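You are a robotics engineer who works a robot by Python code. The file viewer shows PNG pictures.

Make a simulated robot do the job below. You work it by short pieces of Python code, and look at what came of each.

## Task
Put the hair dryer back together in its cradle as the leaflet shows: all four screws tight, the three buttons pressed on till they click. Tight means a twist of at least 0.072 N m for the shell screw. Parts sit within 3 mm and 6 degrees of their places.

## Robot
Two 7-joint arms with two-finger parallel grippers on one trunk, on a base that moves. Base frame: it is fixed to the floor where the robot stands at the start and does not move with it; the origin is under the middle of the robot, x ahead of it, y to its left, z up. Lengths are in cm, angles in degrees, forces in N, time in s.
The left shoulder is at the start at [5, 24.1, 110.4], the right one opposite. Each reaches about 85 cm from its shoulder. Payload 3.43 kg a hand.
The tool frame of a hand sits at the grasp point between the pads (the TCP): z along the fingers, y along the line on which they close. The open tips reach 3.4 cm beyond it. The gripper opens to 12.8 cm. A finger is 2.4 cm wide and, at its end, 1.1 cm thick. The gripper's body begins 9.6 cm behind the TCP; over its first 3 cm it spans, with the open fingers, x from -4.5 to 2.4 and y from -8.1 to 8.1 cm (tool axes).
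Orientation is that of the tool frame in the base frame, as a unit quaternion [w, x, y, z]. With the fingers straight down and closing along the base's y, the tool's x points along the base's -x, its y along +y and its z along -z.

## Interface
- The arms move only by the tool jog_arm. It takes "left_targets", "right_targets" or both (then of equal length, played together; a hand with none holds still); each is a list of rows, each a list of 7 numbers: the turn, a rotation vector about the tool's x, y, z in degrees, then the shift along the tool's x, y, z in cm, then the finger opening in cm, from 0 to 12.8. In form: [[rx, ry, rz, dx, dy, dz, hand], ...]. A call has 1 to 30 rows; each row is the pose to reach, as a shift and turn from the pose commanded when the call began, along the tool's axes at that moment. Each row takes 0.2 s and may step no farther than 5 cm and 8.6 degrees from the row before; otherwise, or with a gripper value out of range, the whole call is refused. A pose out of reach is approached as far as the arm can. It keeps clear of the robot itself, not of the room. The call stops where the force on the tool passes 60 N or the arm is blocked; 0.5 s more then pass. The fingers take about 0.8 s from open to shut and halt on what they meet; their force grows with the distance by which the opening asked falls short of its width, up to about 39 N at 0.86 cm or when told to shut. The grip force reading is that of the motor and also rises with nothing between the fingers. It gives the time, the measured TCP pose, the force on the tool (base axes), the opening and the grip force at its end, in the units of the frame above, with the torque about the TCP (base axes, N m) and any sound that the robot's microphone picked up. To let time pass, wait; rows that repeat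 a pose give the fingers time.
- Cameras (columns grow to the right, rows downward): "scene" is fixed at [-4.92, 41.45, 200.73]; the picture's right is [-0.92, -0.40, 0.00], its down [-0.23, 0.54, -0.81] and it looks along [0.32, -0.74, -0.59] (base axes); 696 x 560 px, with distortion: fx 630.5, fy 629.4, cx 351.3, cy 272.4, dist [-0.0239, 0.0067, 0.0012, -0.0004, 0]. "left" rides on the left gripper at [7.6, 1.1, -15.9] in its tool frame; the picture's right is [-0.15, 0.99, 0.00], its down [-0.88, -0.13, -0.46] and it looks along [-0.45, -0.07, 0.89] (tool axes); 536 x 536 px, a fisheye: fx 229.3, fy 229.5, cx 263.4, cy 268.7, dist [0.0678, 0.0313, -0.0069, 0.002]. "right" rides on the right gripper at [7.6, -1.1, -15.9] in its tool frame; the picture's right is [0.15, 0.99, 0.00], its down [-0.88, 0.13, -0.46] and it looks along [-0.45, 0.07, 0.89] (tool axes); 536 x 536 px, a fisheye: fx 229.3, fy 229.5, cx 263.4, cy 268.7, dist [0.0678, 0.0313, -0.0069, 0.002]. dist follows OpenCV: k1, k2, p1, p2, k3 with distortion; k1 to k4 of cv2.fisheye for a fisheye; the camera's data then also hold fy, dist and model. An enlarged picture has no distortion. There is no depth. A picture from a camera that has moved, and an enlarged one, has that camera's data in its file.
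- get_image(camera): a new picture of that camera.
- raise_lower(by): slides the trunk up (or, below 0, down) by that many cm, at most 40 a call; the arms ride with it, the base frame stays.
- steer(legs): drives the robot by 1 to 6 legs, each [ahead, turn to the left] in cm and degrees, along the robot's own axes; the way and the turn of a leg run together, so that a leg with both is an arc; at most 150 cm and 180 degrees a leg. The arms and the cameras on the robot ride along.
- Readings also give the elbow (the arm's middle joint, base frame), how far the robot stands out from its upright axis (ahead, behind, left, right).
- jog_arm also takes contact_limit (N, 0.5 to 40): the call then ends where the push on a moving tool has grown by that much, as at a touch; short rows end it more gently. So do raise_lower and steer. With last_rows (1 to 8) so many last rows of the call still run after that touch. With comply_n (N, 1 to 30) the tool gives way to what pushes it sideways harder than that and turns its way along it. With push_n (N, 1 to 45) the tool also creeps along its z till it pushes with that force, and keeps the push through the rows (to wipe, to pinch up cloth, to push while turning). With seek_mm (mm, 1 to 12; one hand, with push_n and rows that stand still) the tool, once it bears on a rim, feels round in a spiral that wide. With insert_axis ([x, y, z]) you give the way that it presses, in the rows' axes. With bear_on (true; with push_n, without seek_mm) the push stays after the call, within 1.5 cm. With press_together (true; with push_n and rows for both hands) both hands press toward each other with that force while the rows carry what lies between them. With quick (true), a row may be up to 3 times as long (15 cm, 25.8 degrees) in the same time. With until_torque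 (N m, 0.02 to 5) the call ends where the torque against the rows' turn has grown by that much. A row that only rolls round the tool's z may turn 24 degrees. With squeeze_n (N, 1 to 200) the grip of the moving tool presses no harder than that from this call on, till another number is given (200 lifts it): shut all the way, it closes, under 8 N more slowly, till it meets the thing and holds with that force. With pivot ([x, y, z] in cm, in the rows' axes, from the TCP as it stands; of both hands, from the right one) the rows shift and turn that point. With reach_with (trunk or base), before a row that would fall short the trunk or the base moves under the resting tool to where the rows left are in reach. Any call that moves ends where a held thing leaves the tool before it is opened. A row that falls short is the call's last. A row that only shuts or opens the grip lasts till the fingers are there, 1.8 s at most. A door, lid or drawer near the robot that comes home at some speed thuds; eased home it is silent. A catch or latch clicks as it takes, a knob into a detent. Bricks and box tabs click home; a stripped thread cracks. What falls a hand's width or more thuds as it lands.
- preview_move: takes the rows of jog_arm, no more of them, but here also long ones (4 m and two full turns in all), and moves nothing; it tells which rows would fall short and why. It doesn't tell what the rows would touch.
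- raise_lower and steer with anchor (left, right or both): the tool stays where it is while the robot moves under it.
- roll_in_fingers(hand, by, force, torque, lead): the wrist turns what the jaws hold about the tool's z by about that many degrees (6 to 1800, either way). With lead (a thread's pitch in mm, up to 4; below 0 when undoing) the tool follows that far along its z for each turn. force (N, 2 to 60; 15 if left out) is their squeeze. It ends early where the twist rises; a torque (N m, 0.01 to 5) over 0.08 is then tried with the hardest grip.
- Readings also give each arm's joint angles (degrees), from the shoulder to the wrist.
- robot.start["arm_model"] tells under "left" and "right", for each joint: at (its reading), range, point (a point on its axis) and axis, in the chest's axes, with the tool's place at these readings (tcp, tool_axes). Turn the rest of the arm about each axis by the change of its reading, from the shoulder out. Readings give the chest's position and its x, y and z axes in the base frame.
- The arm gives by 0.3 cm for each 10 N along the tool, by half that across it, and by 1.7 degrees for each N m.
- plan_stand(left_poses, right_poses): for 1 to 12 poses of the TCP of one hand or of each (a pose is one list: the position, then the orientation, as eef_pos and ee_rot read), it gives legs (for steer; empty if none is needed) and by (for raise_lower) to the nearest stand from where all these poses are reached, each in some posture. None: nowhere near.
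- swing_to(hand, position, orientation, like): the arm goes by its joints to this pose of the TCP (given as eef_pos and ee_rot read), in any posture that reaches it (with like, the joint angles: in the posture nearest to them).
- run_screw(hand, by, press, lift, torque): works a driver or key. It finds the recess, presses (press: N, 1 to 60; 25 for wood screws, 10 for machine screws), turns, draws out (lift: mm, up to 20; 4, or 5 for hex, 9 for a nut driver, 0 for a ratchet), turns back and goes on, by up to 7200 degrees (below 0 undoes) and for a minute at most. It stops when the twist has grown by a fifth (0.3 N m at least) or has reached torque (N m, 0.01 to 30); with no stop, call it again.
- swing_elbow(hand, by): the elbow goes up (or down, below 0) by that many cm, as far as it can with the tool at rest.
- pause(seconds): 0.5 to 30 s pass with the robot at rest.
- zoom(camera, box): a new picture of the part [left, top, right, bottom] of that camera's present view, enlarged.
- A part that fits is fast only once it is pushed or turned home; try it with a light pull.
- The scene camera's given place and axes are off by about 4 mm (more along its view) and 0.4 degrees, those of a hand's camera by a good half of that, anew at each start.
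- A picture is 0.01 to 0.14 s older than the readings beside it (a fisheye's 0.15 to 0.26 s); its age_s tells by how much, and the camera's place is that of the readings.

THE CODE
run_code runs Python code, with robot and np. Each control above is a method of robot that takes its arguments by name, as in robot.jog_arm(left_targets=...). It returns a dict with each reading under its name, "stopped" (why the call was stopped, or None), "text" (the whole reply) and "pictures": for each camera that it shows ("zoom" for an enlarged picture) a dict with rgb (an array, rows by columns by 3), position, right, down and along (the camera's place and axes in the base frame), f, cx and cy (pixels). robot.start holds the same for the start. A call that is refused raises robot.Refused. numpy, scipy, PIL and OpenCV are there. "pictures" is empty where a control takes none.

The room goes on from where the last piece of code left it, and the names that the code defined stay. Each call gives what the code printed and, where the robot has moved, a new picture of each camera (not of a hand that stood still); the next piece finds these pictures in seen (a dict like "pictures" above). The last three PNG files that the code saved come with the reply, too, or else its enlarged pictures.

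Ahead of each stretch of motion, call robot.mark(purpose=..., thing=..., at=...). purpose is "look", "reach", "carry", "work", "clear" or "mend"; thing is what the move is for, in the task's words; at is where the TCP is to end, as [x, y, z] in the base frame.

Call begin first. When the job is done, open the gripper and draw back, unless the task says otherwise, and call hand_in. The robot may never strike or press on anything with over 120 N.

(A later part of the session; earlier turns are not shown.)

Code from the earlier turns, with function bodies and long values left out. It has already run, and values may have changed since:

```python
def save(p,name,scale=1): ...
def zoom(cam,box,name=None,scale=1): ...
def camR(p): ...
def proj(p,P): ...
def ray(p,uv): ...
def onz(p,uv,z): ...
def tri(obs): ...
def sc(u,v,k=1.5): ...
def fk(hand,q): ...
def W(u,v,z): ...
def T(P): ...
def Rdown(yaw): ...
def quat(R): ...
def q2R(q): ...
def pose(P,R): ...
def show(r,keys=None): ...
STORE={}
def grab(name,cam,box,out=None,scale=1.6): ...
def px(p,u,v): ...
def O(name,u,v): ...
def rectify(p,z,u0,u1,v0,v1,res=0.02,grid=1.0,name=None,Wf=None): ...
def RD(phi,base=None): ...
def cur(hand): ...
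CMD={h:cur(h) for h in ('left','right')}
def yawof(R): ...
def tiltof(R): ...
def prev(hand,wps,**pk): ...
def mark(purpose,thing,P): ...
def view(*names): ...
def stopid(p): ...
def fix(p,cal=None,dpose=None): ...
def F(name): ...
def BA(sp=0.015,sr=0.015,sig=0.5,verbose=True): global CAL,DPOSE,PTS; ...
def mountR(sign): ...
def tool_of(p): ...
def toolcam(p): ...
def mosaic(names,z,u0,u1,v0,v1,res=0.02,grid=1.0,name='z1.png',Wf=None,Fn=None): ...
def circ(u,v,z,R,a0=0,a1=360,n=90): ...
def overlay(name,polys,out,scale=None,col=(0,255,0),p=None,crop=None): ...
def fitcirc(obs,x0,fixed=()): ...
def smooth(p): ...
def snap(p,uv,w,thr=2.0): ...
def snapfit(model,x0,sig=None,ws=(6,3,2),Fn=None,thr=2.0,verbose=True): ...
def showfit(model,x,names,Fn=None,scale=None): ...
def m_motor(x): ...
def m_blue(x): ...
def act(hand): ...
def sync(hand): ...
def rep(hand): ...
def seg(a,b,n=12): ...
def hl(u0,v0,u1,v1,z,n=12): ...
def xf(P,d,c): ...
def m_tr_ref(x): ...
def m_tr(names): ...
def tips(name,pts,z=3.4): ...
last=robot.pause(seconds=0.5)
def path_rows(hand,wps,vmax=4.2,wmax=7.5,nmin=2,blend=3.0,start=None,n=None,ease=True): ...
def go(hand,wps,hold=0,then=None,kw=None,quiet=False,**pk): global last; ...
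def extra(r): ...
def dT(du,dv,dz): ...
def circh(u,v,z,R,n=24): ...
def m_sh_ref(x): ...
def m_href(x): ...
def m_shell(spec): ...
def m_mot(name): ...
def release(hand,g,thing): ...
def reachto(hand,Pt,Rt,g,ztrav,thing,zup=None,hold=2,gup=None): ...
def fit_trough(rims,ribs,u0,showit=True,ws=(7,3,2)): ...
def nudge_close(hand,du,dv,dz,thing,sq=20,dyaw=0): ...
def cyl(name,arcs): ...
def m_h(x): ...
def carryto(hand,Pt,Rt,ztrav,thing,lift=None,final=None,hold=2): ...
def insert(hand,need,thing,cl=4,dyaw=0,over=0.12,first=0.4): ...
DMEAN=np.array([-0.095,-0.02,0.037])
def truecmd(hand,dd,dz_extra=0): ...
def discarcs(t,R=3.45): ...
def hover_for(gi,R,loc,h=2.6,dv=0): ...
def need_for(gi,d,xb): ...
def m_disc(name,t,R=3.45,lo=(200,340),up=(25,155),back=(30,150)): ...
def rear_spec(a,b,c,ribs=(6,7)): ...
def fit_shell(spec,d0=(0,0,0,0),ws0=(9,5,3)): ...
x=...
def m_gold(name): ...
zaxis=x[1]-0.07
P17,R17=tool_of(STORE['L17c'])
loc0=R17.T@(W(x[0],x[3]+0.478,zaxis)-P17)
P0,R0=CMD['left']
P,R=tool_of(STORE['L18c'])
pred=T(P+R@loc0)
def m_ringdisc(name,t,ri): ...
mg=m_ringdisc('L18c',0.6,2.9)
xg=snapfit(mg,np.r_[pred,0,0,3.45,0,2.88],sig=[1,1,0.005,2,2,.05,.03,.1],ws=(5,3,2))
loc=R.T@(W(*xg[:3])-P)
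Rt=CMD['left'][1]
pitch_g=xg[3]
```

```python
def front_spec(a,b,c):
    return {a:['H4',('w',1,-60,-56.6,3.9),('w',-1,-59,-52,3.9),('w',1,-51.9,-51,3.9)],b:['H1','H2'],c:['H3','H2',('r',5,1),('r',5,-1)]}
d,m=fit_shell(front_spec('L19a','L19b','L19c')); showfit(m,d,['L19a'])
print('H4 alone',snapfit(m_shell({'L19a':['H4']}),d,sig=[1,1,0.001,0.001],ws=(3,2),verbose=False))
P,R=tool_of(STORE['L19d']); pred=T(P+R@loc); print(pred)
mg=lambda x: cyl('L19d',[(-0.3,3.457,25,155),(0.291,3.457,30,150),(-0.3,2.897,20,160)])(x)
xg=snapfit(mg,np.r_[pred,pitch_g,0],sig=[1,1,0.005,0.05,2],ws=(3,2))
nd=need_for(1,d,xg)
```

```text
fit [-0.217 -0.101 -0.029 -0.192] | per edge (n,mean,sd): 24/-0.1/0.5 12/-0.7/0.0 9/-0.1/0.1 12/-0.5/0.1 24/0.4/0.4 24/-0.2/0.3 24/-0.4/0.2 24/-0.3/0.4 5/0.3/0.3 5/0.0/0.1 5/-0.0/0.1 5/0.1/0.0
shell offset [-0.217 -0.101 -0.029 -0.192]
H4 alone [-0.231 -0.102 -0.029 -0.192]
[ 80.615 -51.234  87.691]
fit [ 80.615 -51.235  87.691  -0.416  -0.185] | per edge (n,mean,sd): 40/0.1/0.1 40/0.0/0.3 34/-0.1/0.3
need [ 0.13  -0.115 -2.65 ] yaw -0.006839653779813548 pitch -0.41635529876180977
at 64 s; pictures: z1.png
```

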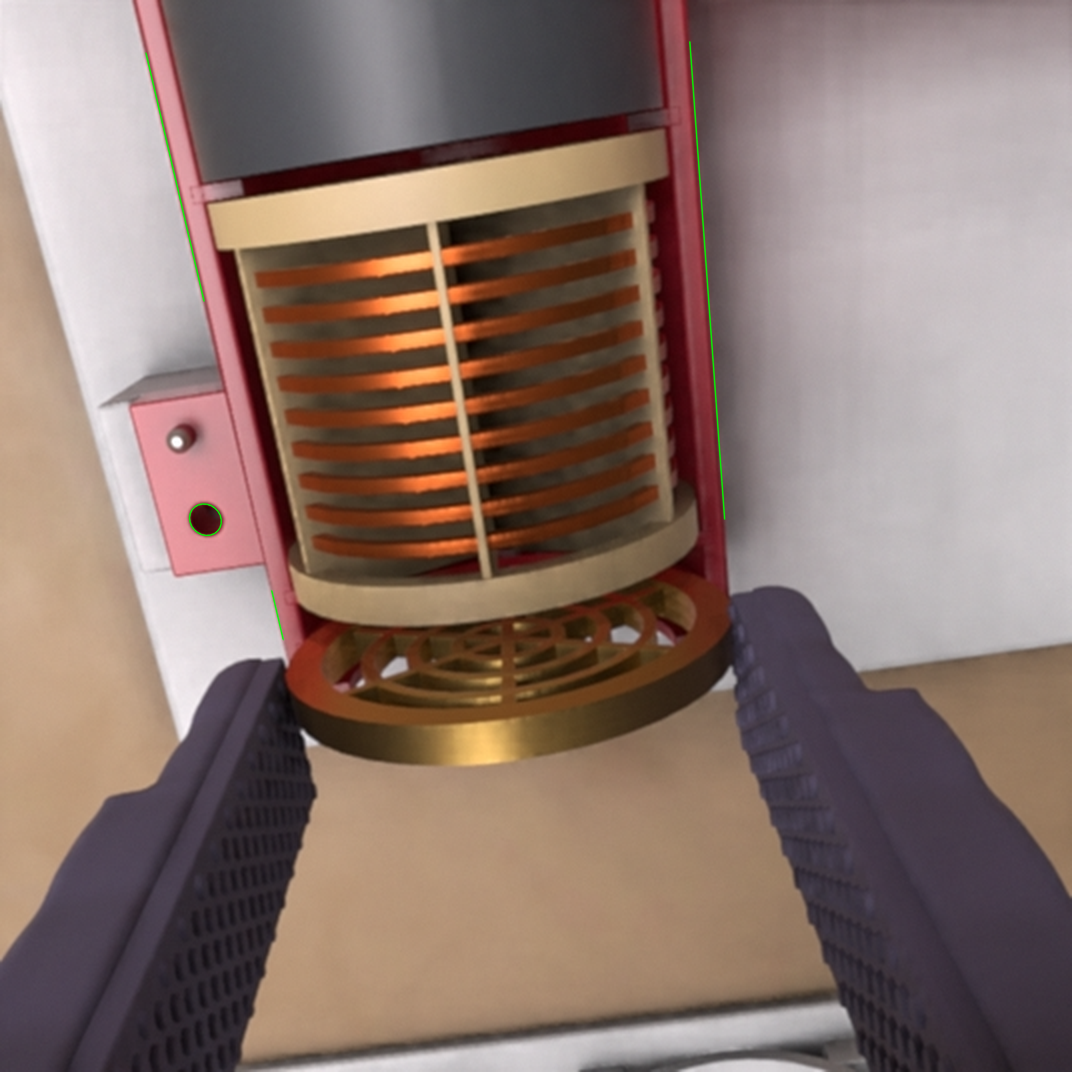

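```python
insert('left',[0.115,-0.085,-2.65],'gold grille',first=0.3,cl=3)
grab('L20a','left',[185,150,350,300],'z1.png',2)
grab('L20b','left',[275,55,450,200],None,2)
grab('L20c','left',[160,40,320,190],None,2)
grab('L20d','left',[210,190,320,295],None,2)
d,m=fit_shell(front_spec('L20a','L20b','L20c'),d0=(-0.1,0,0,0))
P,R=tool_of(STORE['L20d']); pred=T(P+R@loc)
mg=lambda x: cyl('L20d',[(-0.3,3.457,25,155),(0.291,3.457,30,150)])(x)
xg=snapfit(mg,np.r_[pred,pitch_g,0],sig=[1,1,0.005,0.05,2],ws=(3,2)); print(pred)
nd=need_for(1,d,xg)
```

```text
left t 65.9 stop: None | T [ 80.926 -50.801  88.651] yaw 90.09 tilt [-0.1 -0.2] | F [-1.1  0.7  2.6] M [-0.01  0.02 -0.01] gap 6.65 gf 13.8 | q [108.3, 16.5, -111.9, 86.7, -70.7, 75.3, -25.5] | err [0.05 0.   0.21] read [ 0.06  0.03 -0.05] chest z 110.19
went [ 0.168 -0.082 -2.564] of [ 0.115 -0.085 -2.65 ]
fit [-0.204 -0.064  0.103 -0.081] | per edge (n,mean,sd): 24/-0.1/0.5 12/-0.8/0.0 11/-0.4/0.1 5/0.1/0.2 24/0.3/0.4 24/-0.1/0.3 24/-0.3/0.1 24/-0.1/0.5 5/0.3/0.1 5/-0.1/0.0 5/-0.0/0.1 5/0.2/0.0
shell offset [-0.204 -0.064  0.103 -0.081]
fit [ 80.79  -51.328  85.129  -0.378  -0.086] | per edge (n,mean,sd): 40/0.0/0.2 40/-0.0/0.2
[ 80.787 -51.324  85.128]
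need [-0.048  0.014  0.044] yaw 0.004996494429712617 pitch -0.3775945157735528
at 66 s; pictures: scene, left, z1.png
```

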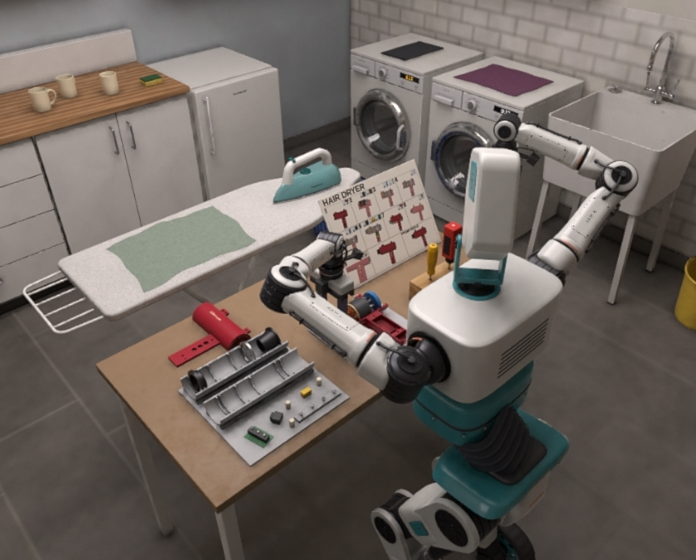

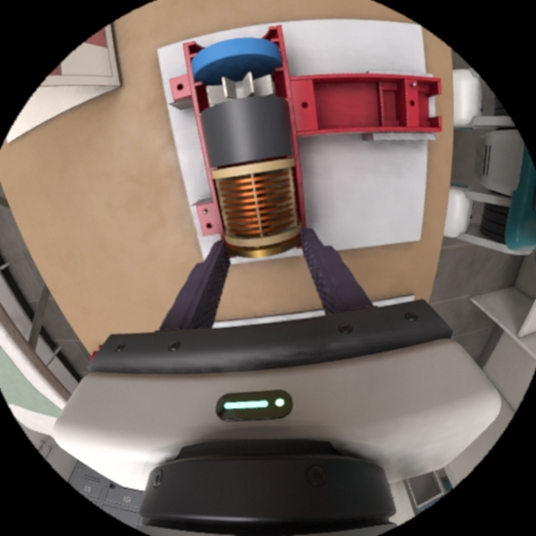

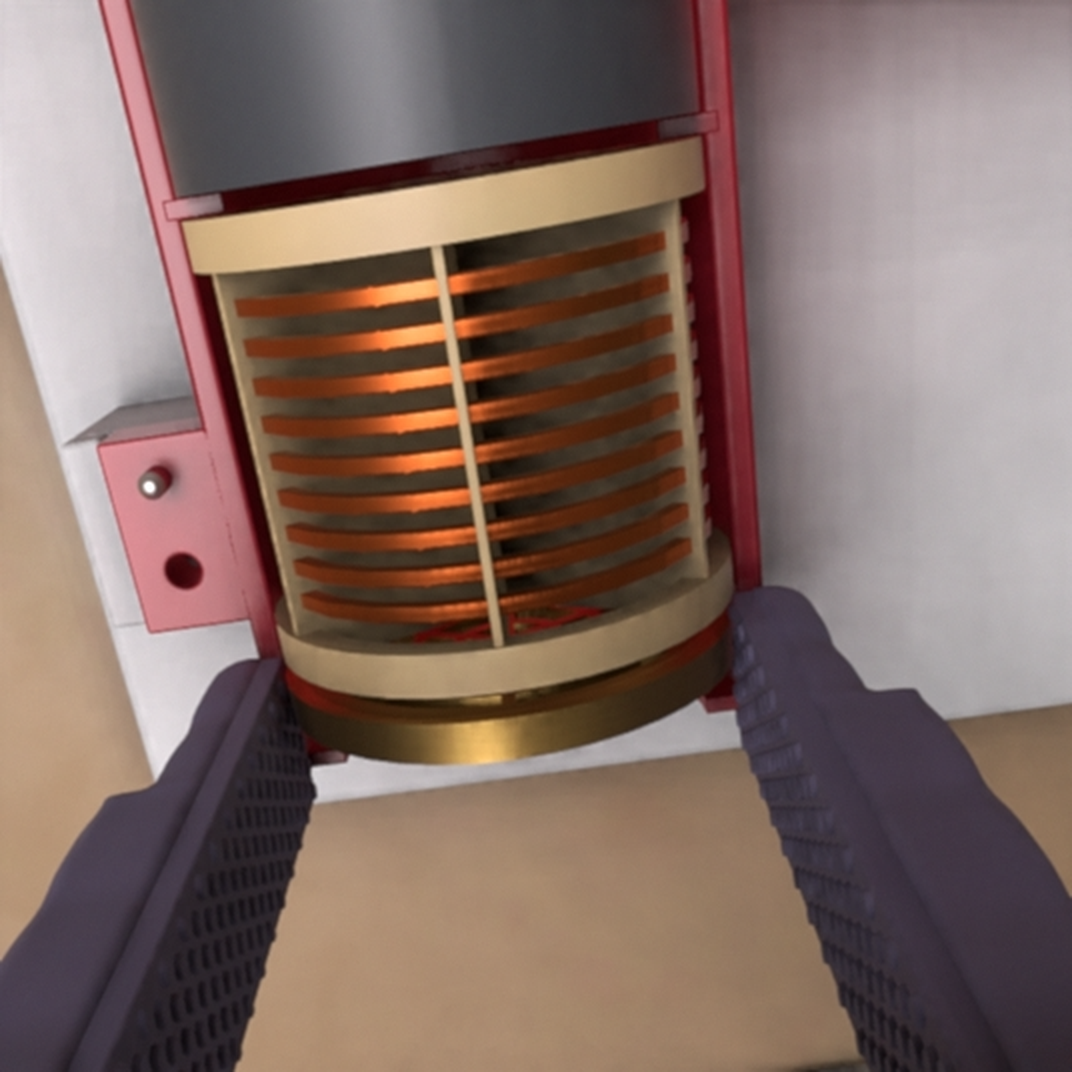

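```python
truecmd('left',d[:3]-DMEAN,-0.08)
release('left',7.8,'gold grille')
reachto('left',W(88.54,-28.07,88.45),RD(90),7.8,94.0,'steel mesh')
grab('L21a','left',[185,175,350,330],'z1.png',2)
grab('L21b','left',[195,100,320,230],None,2)
grab('L21top','left',[15,170,200,345],None,2)
x=fit_trough([('L21a',-34,-30,(3.509,3.901)),('L21a',-25.5,-19,(3.509,3.901))],[('L21a',-27.5,(-1,1)),('L21b',-35.15,(-1,1)),('L21a',-22.97,(-1,1))],88.42,ws=(4,3,2),showit=True)
```

```text
left t 69.6 stop: None | T [ 88.625 -28.054  88.569] yaw 89.94 tilt [0.13 0.19] | F [0.  0.2 0. ] M [-0.04  0.01  0.04] gap 7.85 gf 0.0 | q [107.1, 38.7, -116.0, 74.7, -73.1, 79.3, -58.4] | err [0.08 0.02 0.12] read [-0.08  0.05 -0.07] chest z 110.48
   > left_mean force: [0.33, -0.24, 0.24]
   > right_mean force: [-0.09, 0.24, 0.04]
fit [ 88.406  84.749  -0.165 -27.435 -35.092 -22.912] | per edge (n,mean,sd): 20/-0.3/0.1 20/0.3/0.1 20/0.4/0.1 20/-0.2/0.1 20/-0.3/0.1 20/0.3/0.0 20/0.2/0.1 20/-0.4/0.0 6/-0.1/0.1 6/0.4/0.2 6/0.4/0.1 4/-0.1/0.3 0 6/0.2/0.0 0 6/0.2/0.2 6/0.2/0.0 6/0.1/0.1 6/0.0/0.0 6/0.4/0.0
at 70 s; pictures: scene, left, z1.png
```

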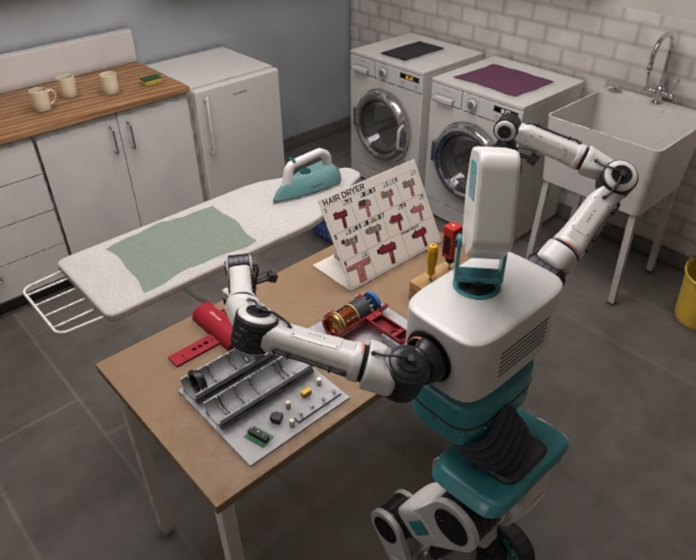

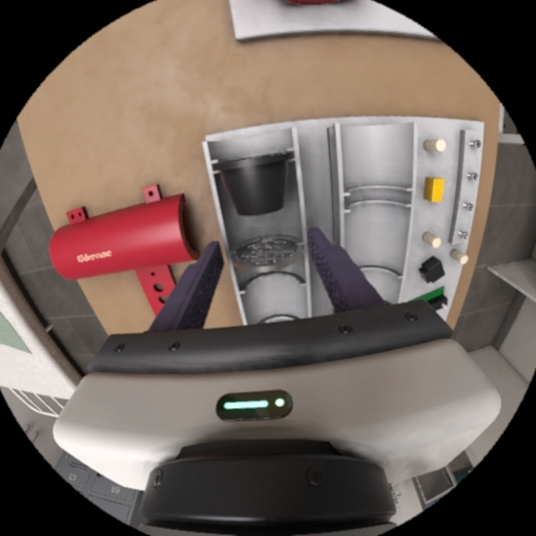

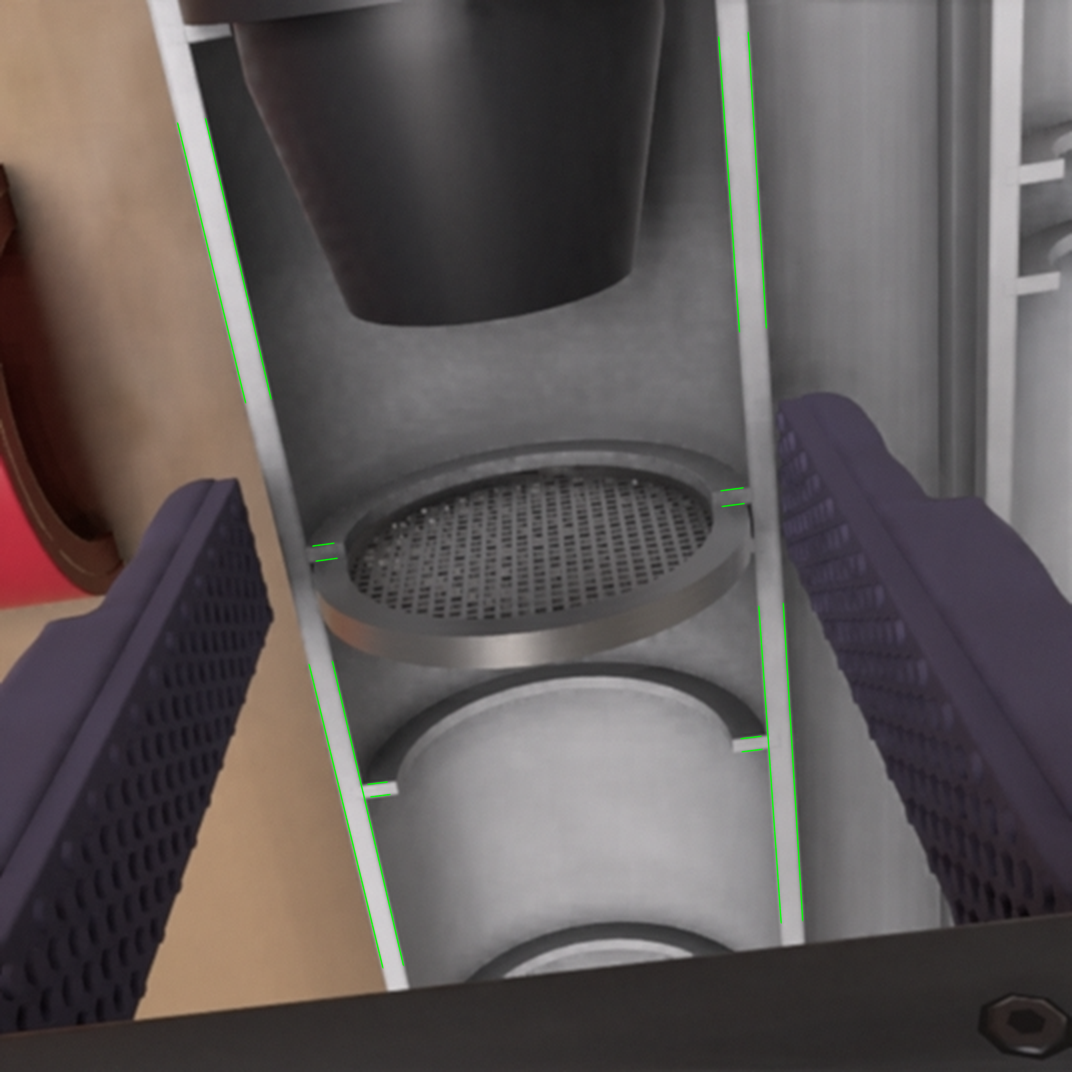

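```python
nudge_close('left',-0.09,0.06,-0.25,'steel mesh',sq=15,dyaw=-0.05)
grab('L22a','left',[185,175,350,330],'z1.png',2)
grab('L22c','left',[215,205,325,310],'z2.png',2)
x=fit_trough([('L22a',-34,-30,(3.509,3.901)),('L22a',-25.5,-19,(3.509,))],[('L22a',-27.45,(-1,)),('L22a',-22.92,(-1,1))],88.42,ws=(4,3,2),showit=False)
print(last['left_finger_gap'])
```

```text
left t 71.3 stop: None | T [ 88.563 -27.982  88.505] yaw 90.00 tilt [0.18 0.08] | F [-0.2  0.5  0.7] M [-0.01  0.01  0.  ] gap 6.58 gf 12.1 | q [107.0, 38.9, -116.1, 75.1, -73.3, 79.1, -58.3] | err [0.03 0.01 0.19] read [-0.04  0.05 -0.18] chest z 110.48
fit [ 88.444  84.85   -0.068 -27.418 -22.909] | per edge (n,mean,sd): 20/-0.2/0.0 20/0.4/0.1 20/0.3/0.0 20/-0.4/0.1 20/-0.3/0.0 20/0.1/0.0 6/0.3/0.2 6/0.9/0.3 6/0.2/0.0 6/0.2/0.1 6/0.1/0.0 6/0.5/0.0
6.58
at 71 s; pictures: scene, left, z1.png, z2.png
```

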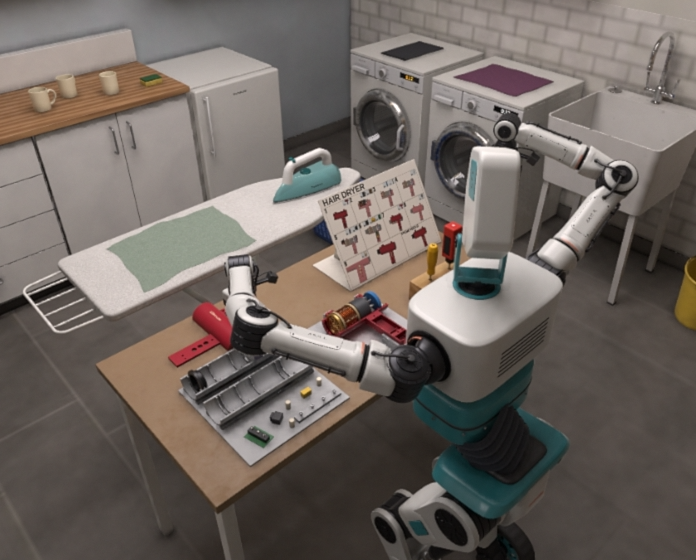

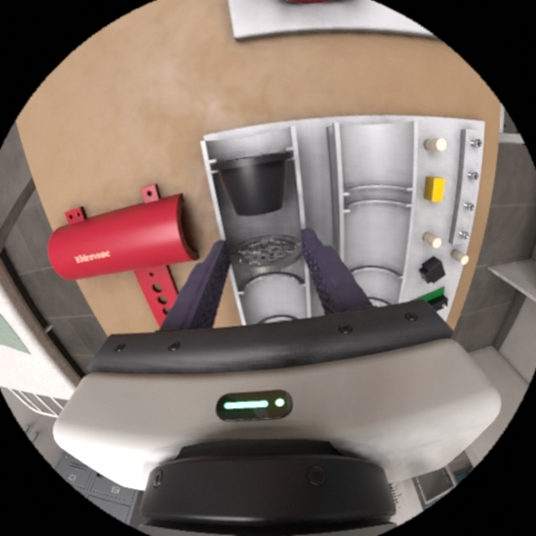

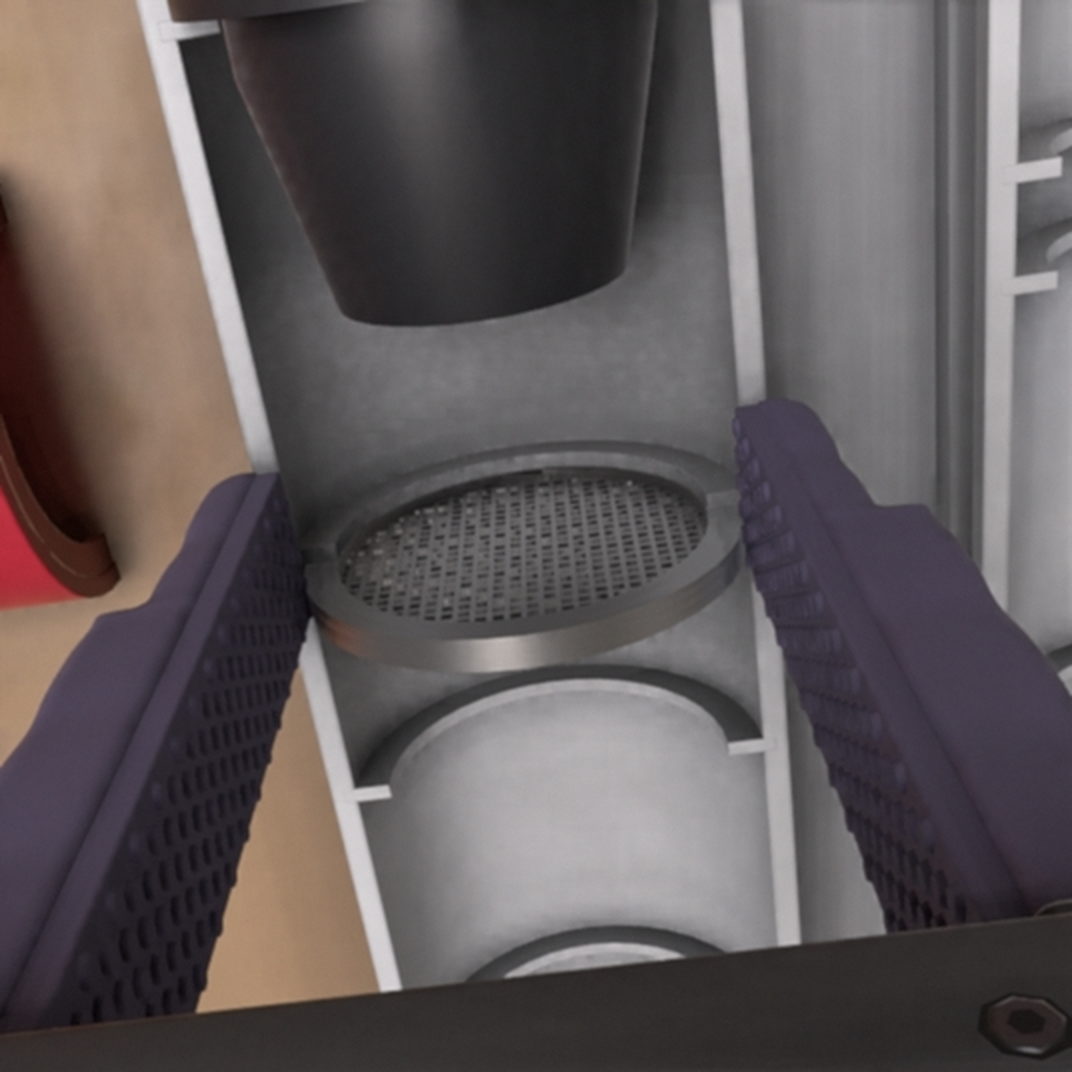

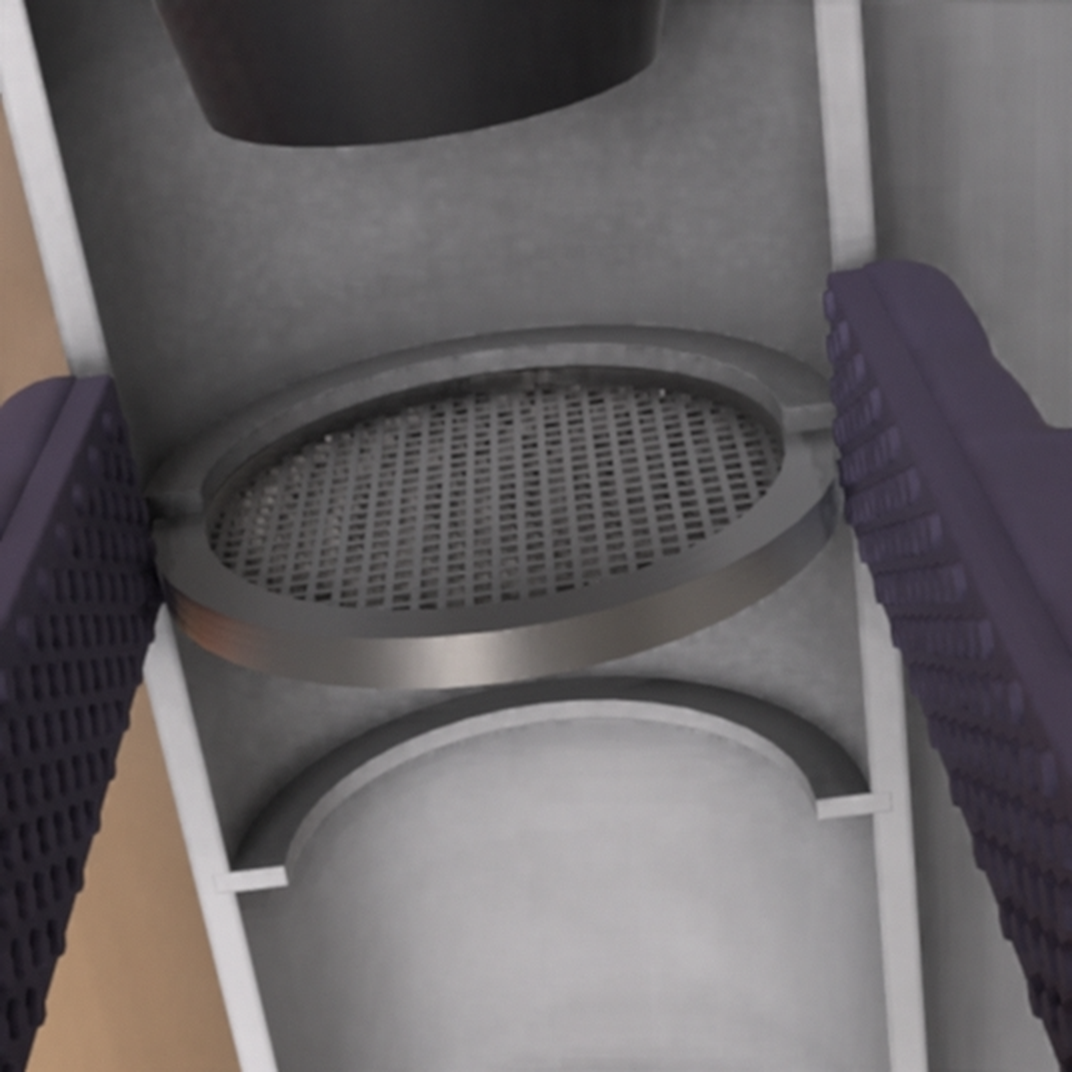

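```python
P22,R22=tool_of(STORE['L22c']); loc=R22.T@(W(x[0],x[4]-4.523+0.425,x[1]-0.08)-P22); print(loc)
truecmd('left',[x[0]-88.42,x[4]+22.96,x[1]-84.75])
Rt=CMD['left'][1]
carryto('left',hover_for(6,Rt,loc,h=2.8,dv=-0.15)+dT(-0.1,0,0),Rt,97.3,'steel mesh',lift=2.6)
grab('L23a','left',[185,175,350,330],'z1.png',2)
grab('L23b','left',[290,200,460,330],None,2)
grab('L23c','left',[210,195,320,300],None,2)
d,m=fit_shell(rear_spec('L23a','L23b','L23c',ribs=(7,))); overlay('L23c',[P for n,P in m(d) if n=='L23c'],'z2.png')
P,R=tool_of(STORE['L23c']); pred=T(P+R@loc); print(pred)
mg=m_ringdisc('L23c',0.5,3.0)
xg=snapfit(mg,np.r_[pred,0,0,3.45,0,3.0],sig=[1,1,0.005,2,2,.03,.03,.1],ws=(6,3,2)); overlay('L23c',[P for n,P in mg(xg)],'z3.png')
nd=need_for(6,d,xg)
```

```text
[-0.969  0.131  3.736]
left t 75.4 stop: None | T [ 80.668 -68.093  91.539] yaw 89.89 tilt [ 0.17 -0.03] | F [ 0.5  0.2 -0.2] M [-0.02 -0.01  0.04] gap 6.58 gf 11.9 | q [107.2, -15.1, -108.9, 53.8, -62.8, 82.0, -25.7] | err [-0.19  0.17 -0.1 ] read [ 0.05 -0.11 -0.23] chest z 110.32
   > left_mean force: [-0.31, -0.58, -0.42]
   > right_mean force: [-0.18, -0.21, -0.06]
fit [-0.095  0.076  0.04  -0.05 ] | per edge (n,mean,sd): 24/0.6/0.5 3/0.0/0.0 10/0.6/1.1 5/-0.1/0.0 5/-0.0/0.1 5/-0.1/0.1 5/-0.1/0.1 5/-0.2/0.1 5/0.2/0.0 12/-0.1/0.1 10/-0.1/0.1
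shell offset [-0.095  0.076  0.04  -0.05 ]
[ 80.551 -67.126  87.803]
fit [ 80.557 -67.104  87.803  -0.151  -0.183   3.453   0.009   2.891] | per edge (n,mean,sd): 40/0.0/0.2 33/-0.0/0.4 29/-0.1/0.7 40/-0.2/0.1 40/0.2/0.2
need [ 0.274  0.058 -2.692] yaw 0.13282712200961921 pitch -0.15097449356113513
at 75 s; pictures: scene, left, z1.png, z2.png, z3.png
```

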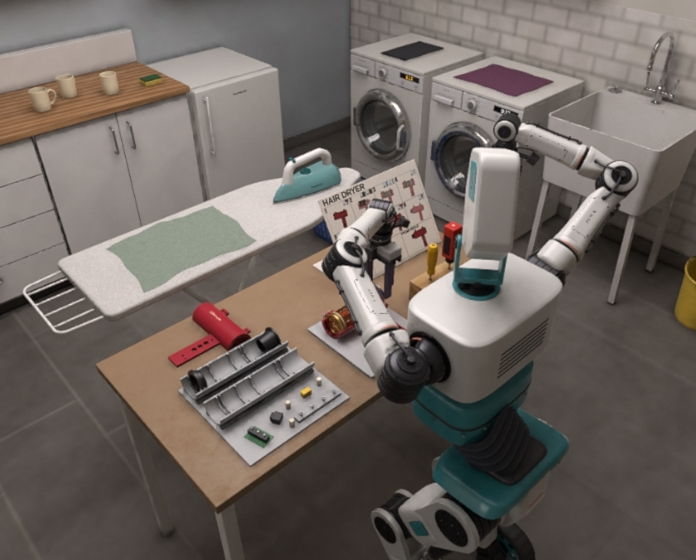

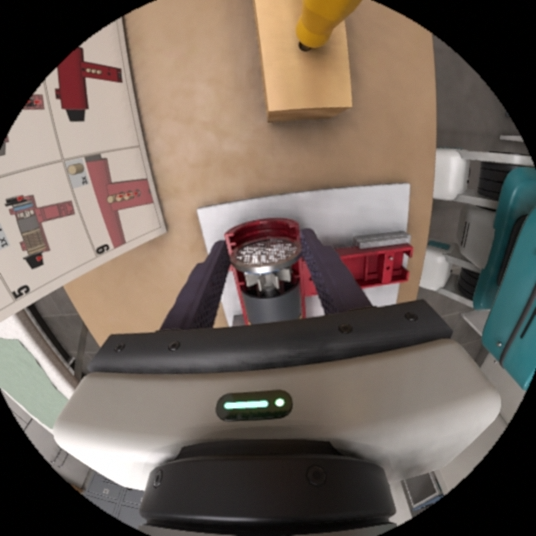

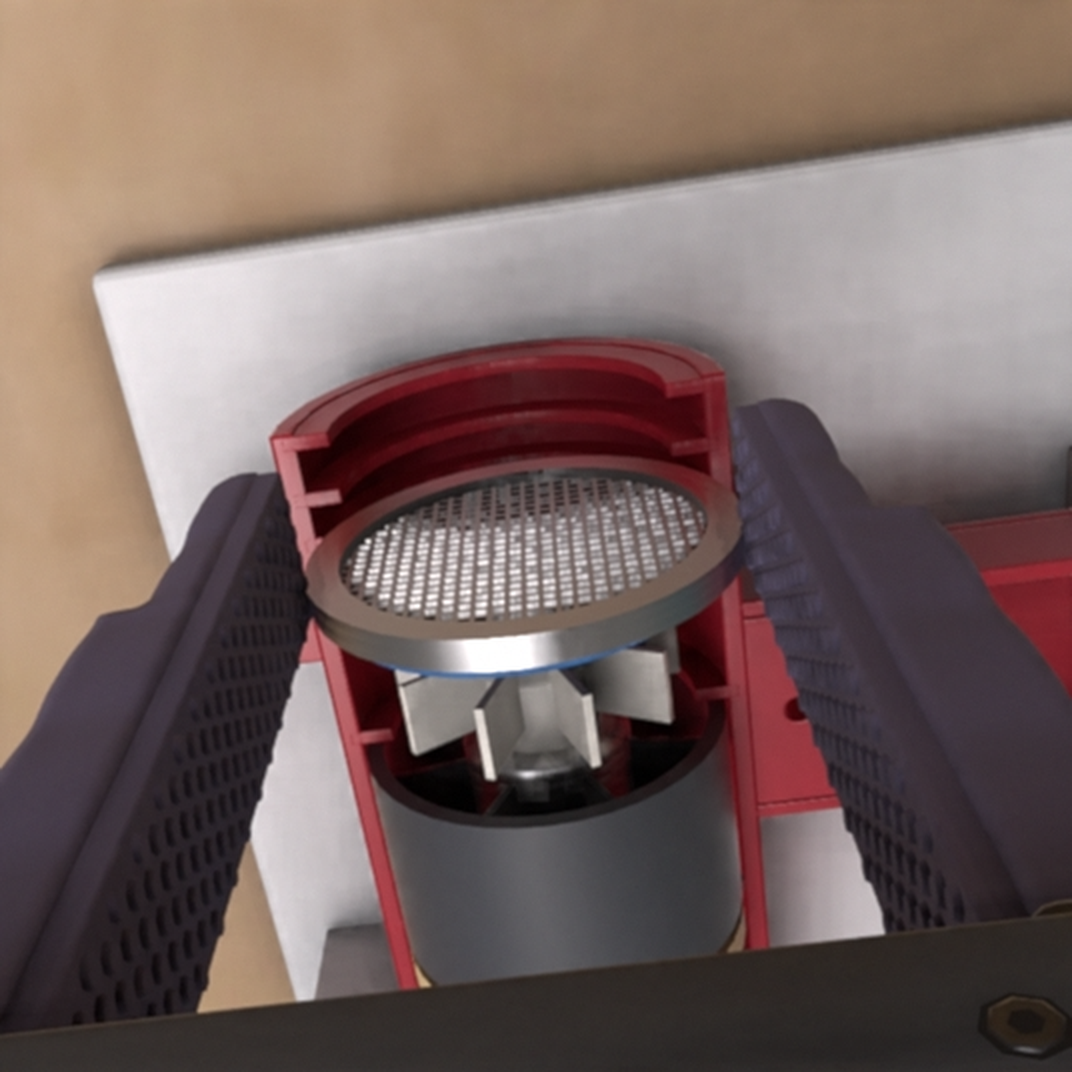

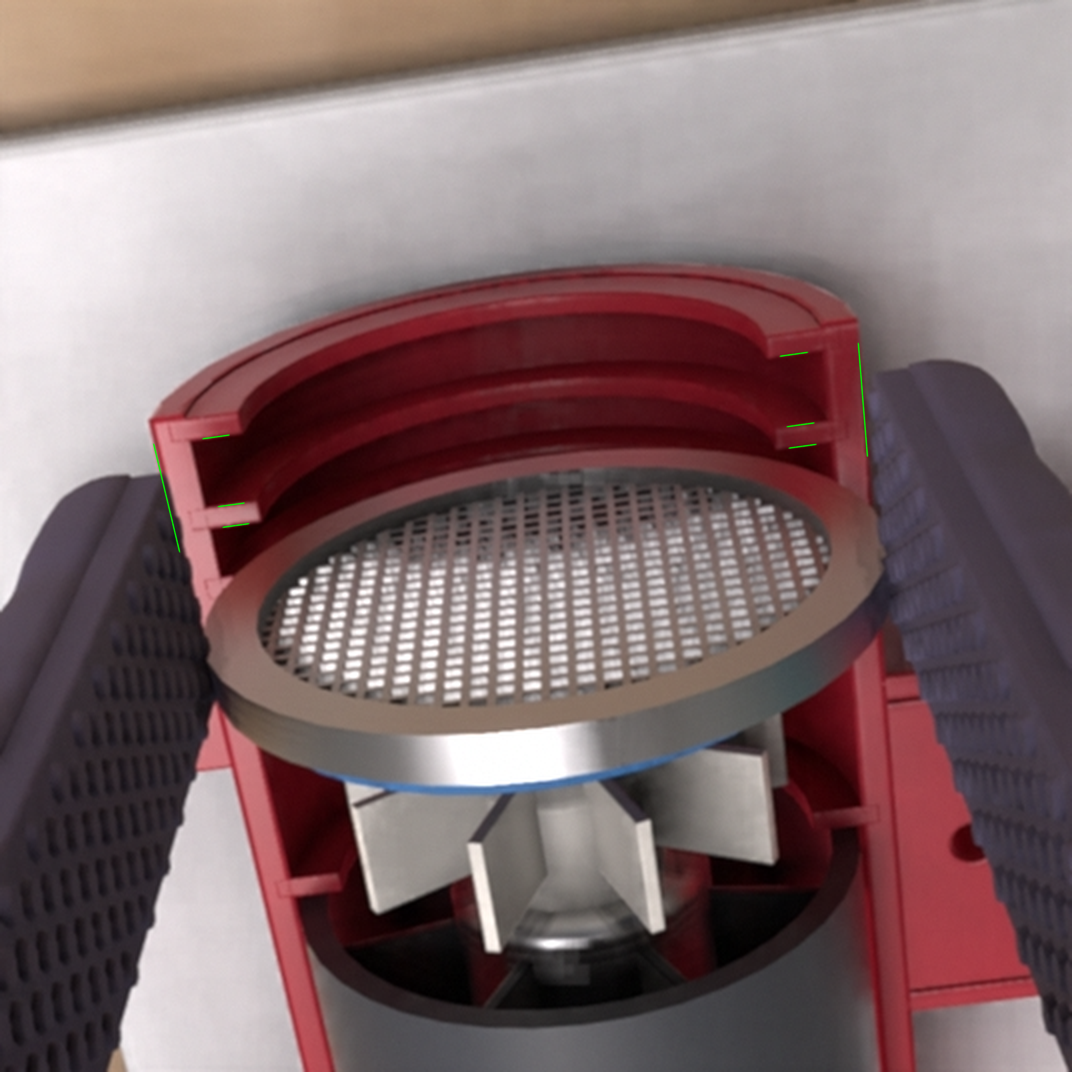

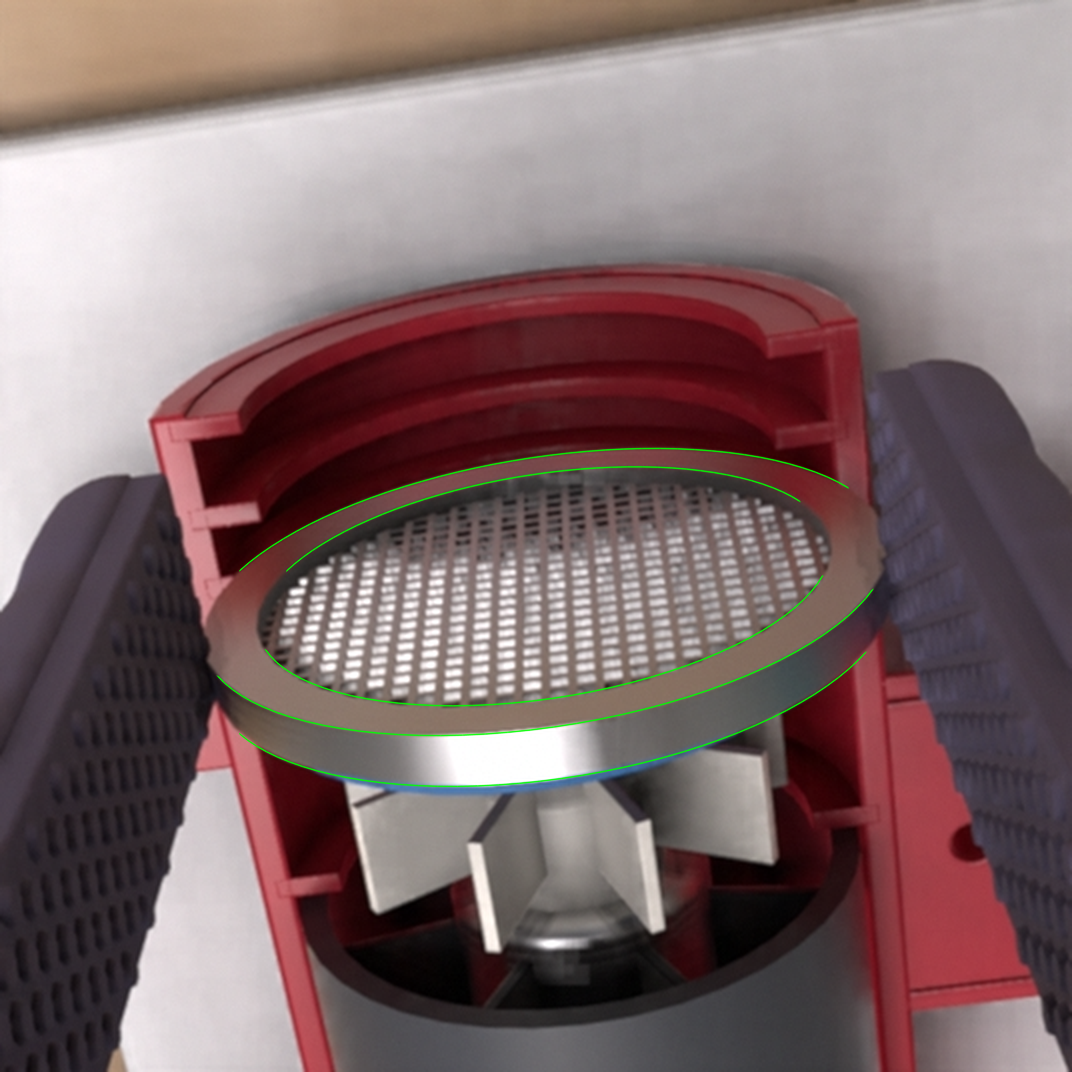

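```python
loc=R.T@(W(*xg[:3])-P)
insert('left',[0.245,0.06,-2.69],'steel mesh',first=0.3,cl=3,dyaw=0.1)
grab('L24a','left',[185,175,350,330],'z1.png',2)
grab('L24b','left',[290,200,470,340],None,2)
grab('L24c','left',[210,195,320,300],None,2)
d,m=fit_shell({'L24b':['H1'],'L24c':[('r',7,s) for s in (-1,1)]+[('r',8,s,(1,)) for s in (-1,1)]+[('r',4,s) for s in (-1,1)],'L24a':[('w',1,-62,-59,3.9),('w',-1,-61,-59,3.9)]},d0=(-0.1,0,0.1,0)); overlay('L24c',[P for n,P in m(d) if n=='L24c'],'z2.png')
P,R=tool_of(STORE['L24c']); pred=T(P+R@loc); nd=need_for(6,d,np.r_[pred,0,0])
```

```text
left t 77.8 stop: None | T [ 80.961 -68.076  88.895] yaw 89.95 tilt [0.21 0.08] | F [ 0.4 -0.1  0.2] M [-0.01 -0.02 -0.01] gap 6.58 gf 12.2 | q [104.4, -15.3, -110.4, 53.9, -64.3, 79.6, -25.6] | err [ 0.05 -0.04  0.17] read [-0.02  0.05 -0.18] chest z 110.32
went [ 0.292  0.017 -2.645] of [ 0.245  0.06  -2.69 ]
fit [-0.07   0.045  0.12   0.032] | per edge (n,mean,sd): 24/0.5/0.2 5/-0.7/0.1 5/0.5/0.1 5/0.8/0.1 5/-1.1/0.8 5/-0.2/0.1 5/0.0/0.2 5/0.2/0.0 5/-0.2/0.2 5/-0.5/0.0 5/0.1/0.0 12/-0.2/0.0 12/0.2/0.3
shell offset [-0.07   0.045  0.12   0.032]
need [0.016 0.003 0.03 ] yaw 0.03236719150068633 pitch 0.0
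at 78 s; pictures: scene, left, z1.png, z2.png
```

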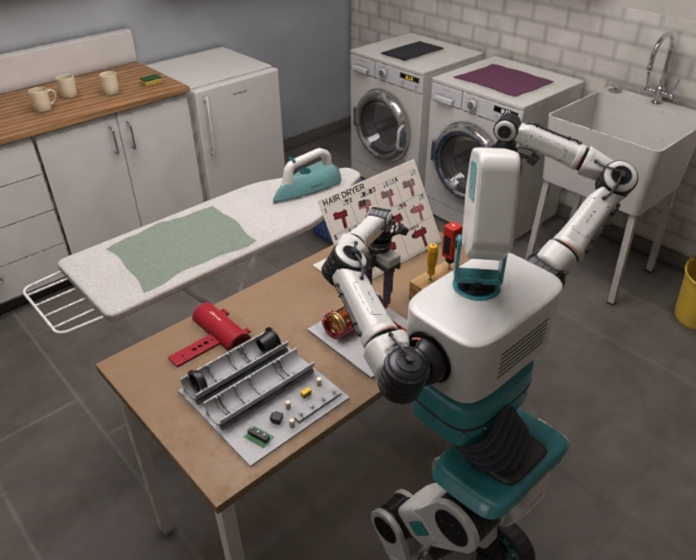

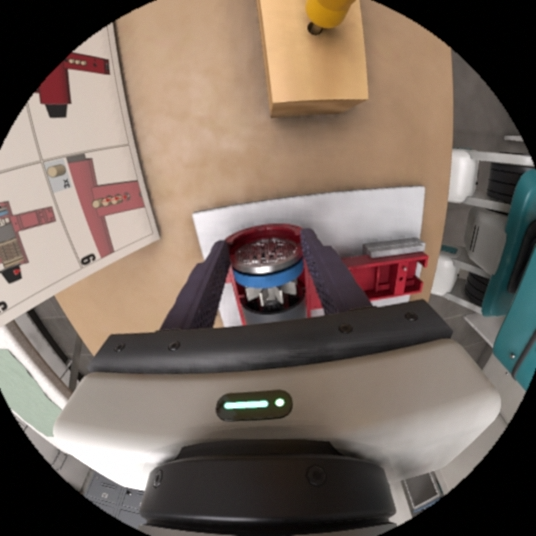

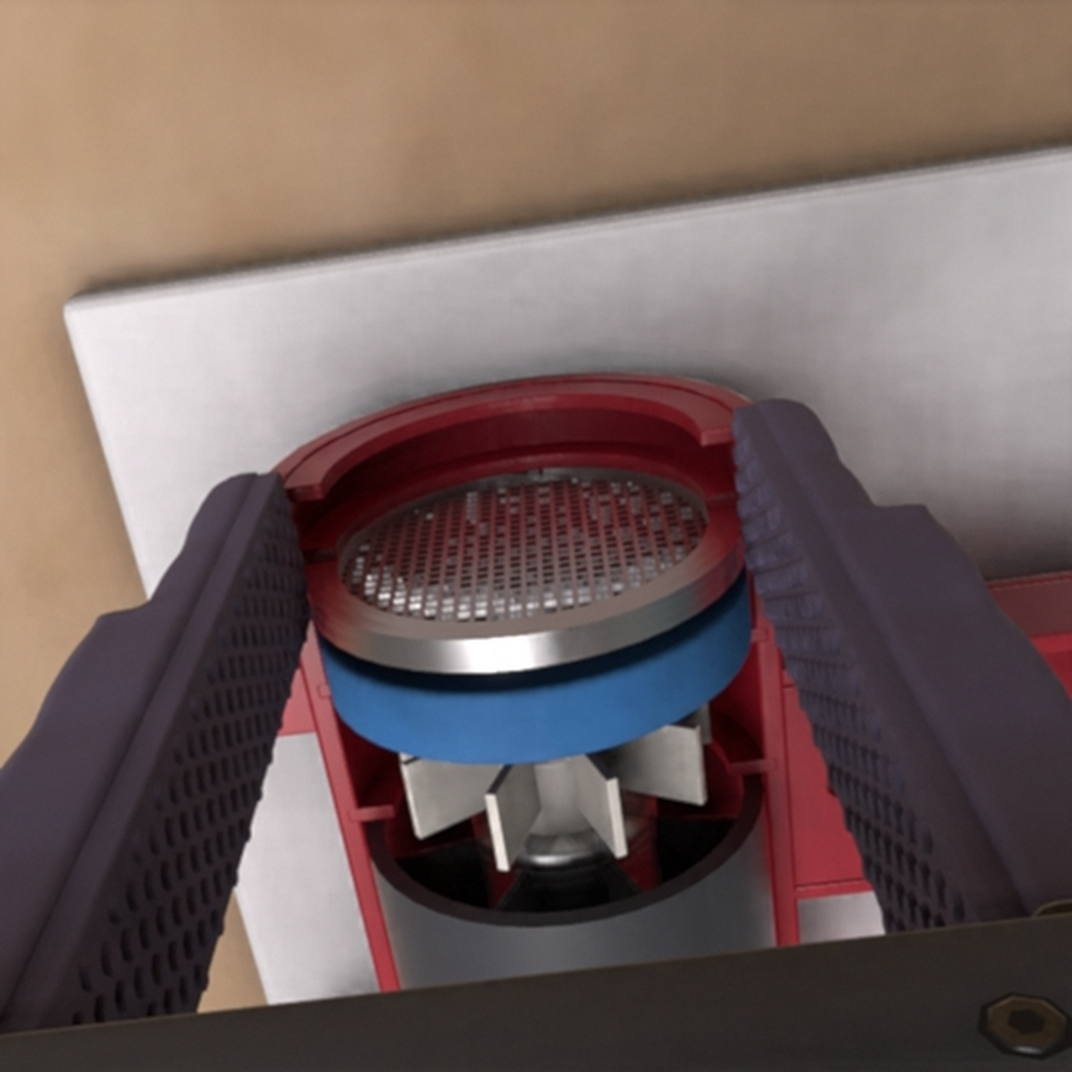

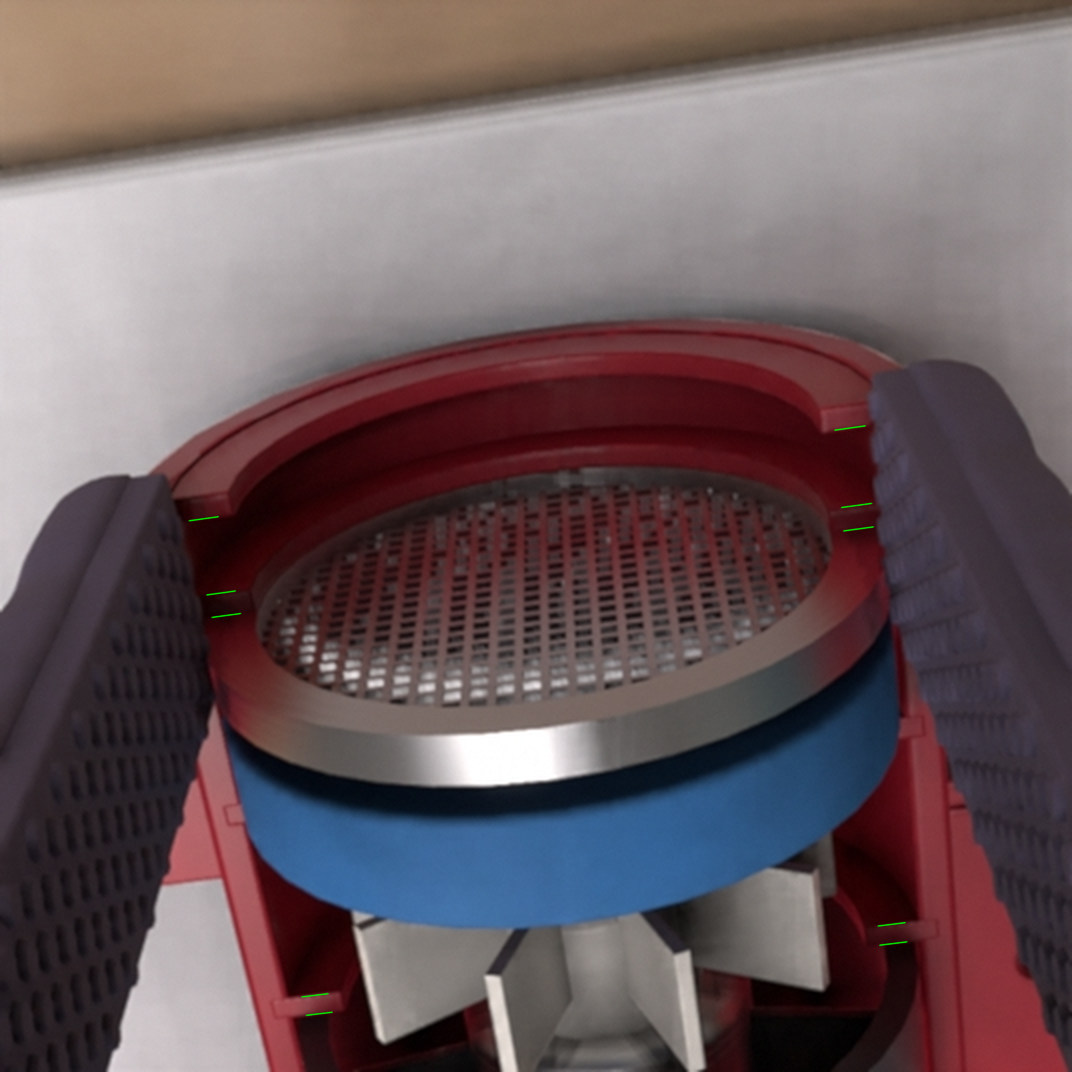

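```python
truecmd('left',d[:3]-DMEAN,-0.05)
release('left',7.8,'steel mesh')
reachto('left',W(88.54,-11.97,88.45),RD(90),7.8,94.0,'rear cap')
grab('L25a','left',[185,175,350,330],'z1.png',2)
grab('L25b','left',[195,90,320,220],None,2)
grab('L25top','left',[25,60,200,290],None,2)
x=fit_trough([('L25a',-18.5,-14,(3.509,3.901)),('L25b',-22.5,-17,(3.509,3.901))],[('L25a',-11.6,(-1,1)),('L25a',-16.6,(-1,1)),('L25b',-22.95,(-1,1))],88.42,ws=(4,3,2),showit=False)
```

```text
left t 83.2 stop: None | T [ 88.705 -12.079  88.567] yaw 89.93 tilt [0.  0.2] | F [-0.5 -0.2 -0.3] M [ 0.   -0.03 -0.01] gap 7.77 gf 0.2 | q [106.7, 49.0, -118.4, 60.6, -72.9, 82.1, -82.2] | err [ 0.16 -0.11  0.12] read [-0.03  0.14 -0.12] chest z 110.32
   > left_mean force: [0.06, -0.03, -0.03]
   > right_mean force: [-0.11, 0.09, -0.06]
fit [ 88.408  84.813  -0.089 -11.69  -16.646 -23.008] | per edge (n,mean,sd): 18/-0.4/0.0 19/0.3/0.0 19/0.3/0.0 20/-0.2/0.1 20/-0.4/0.1 20/0.4/0.0 20/0.3/0.0 20/-0.3/0.0 6/0.2/0.0 6/0.0/0.0 6/-0.0/0.1 6/0.2/0.0 6/0.1/0.0 6/0.1/0.0 6/-0.0/0.0 6/0.2/0.0 6/-0.3/0.0 6/0.1/0.1 6/-0.1/0.1 6/-0.1/0.0
at 83 s; pictures: scene, left, z1.png
```

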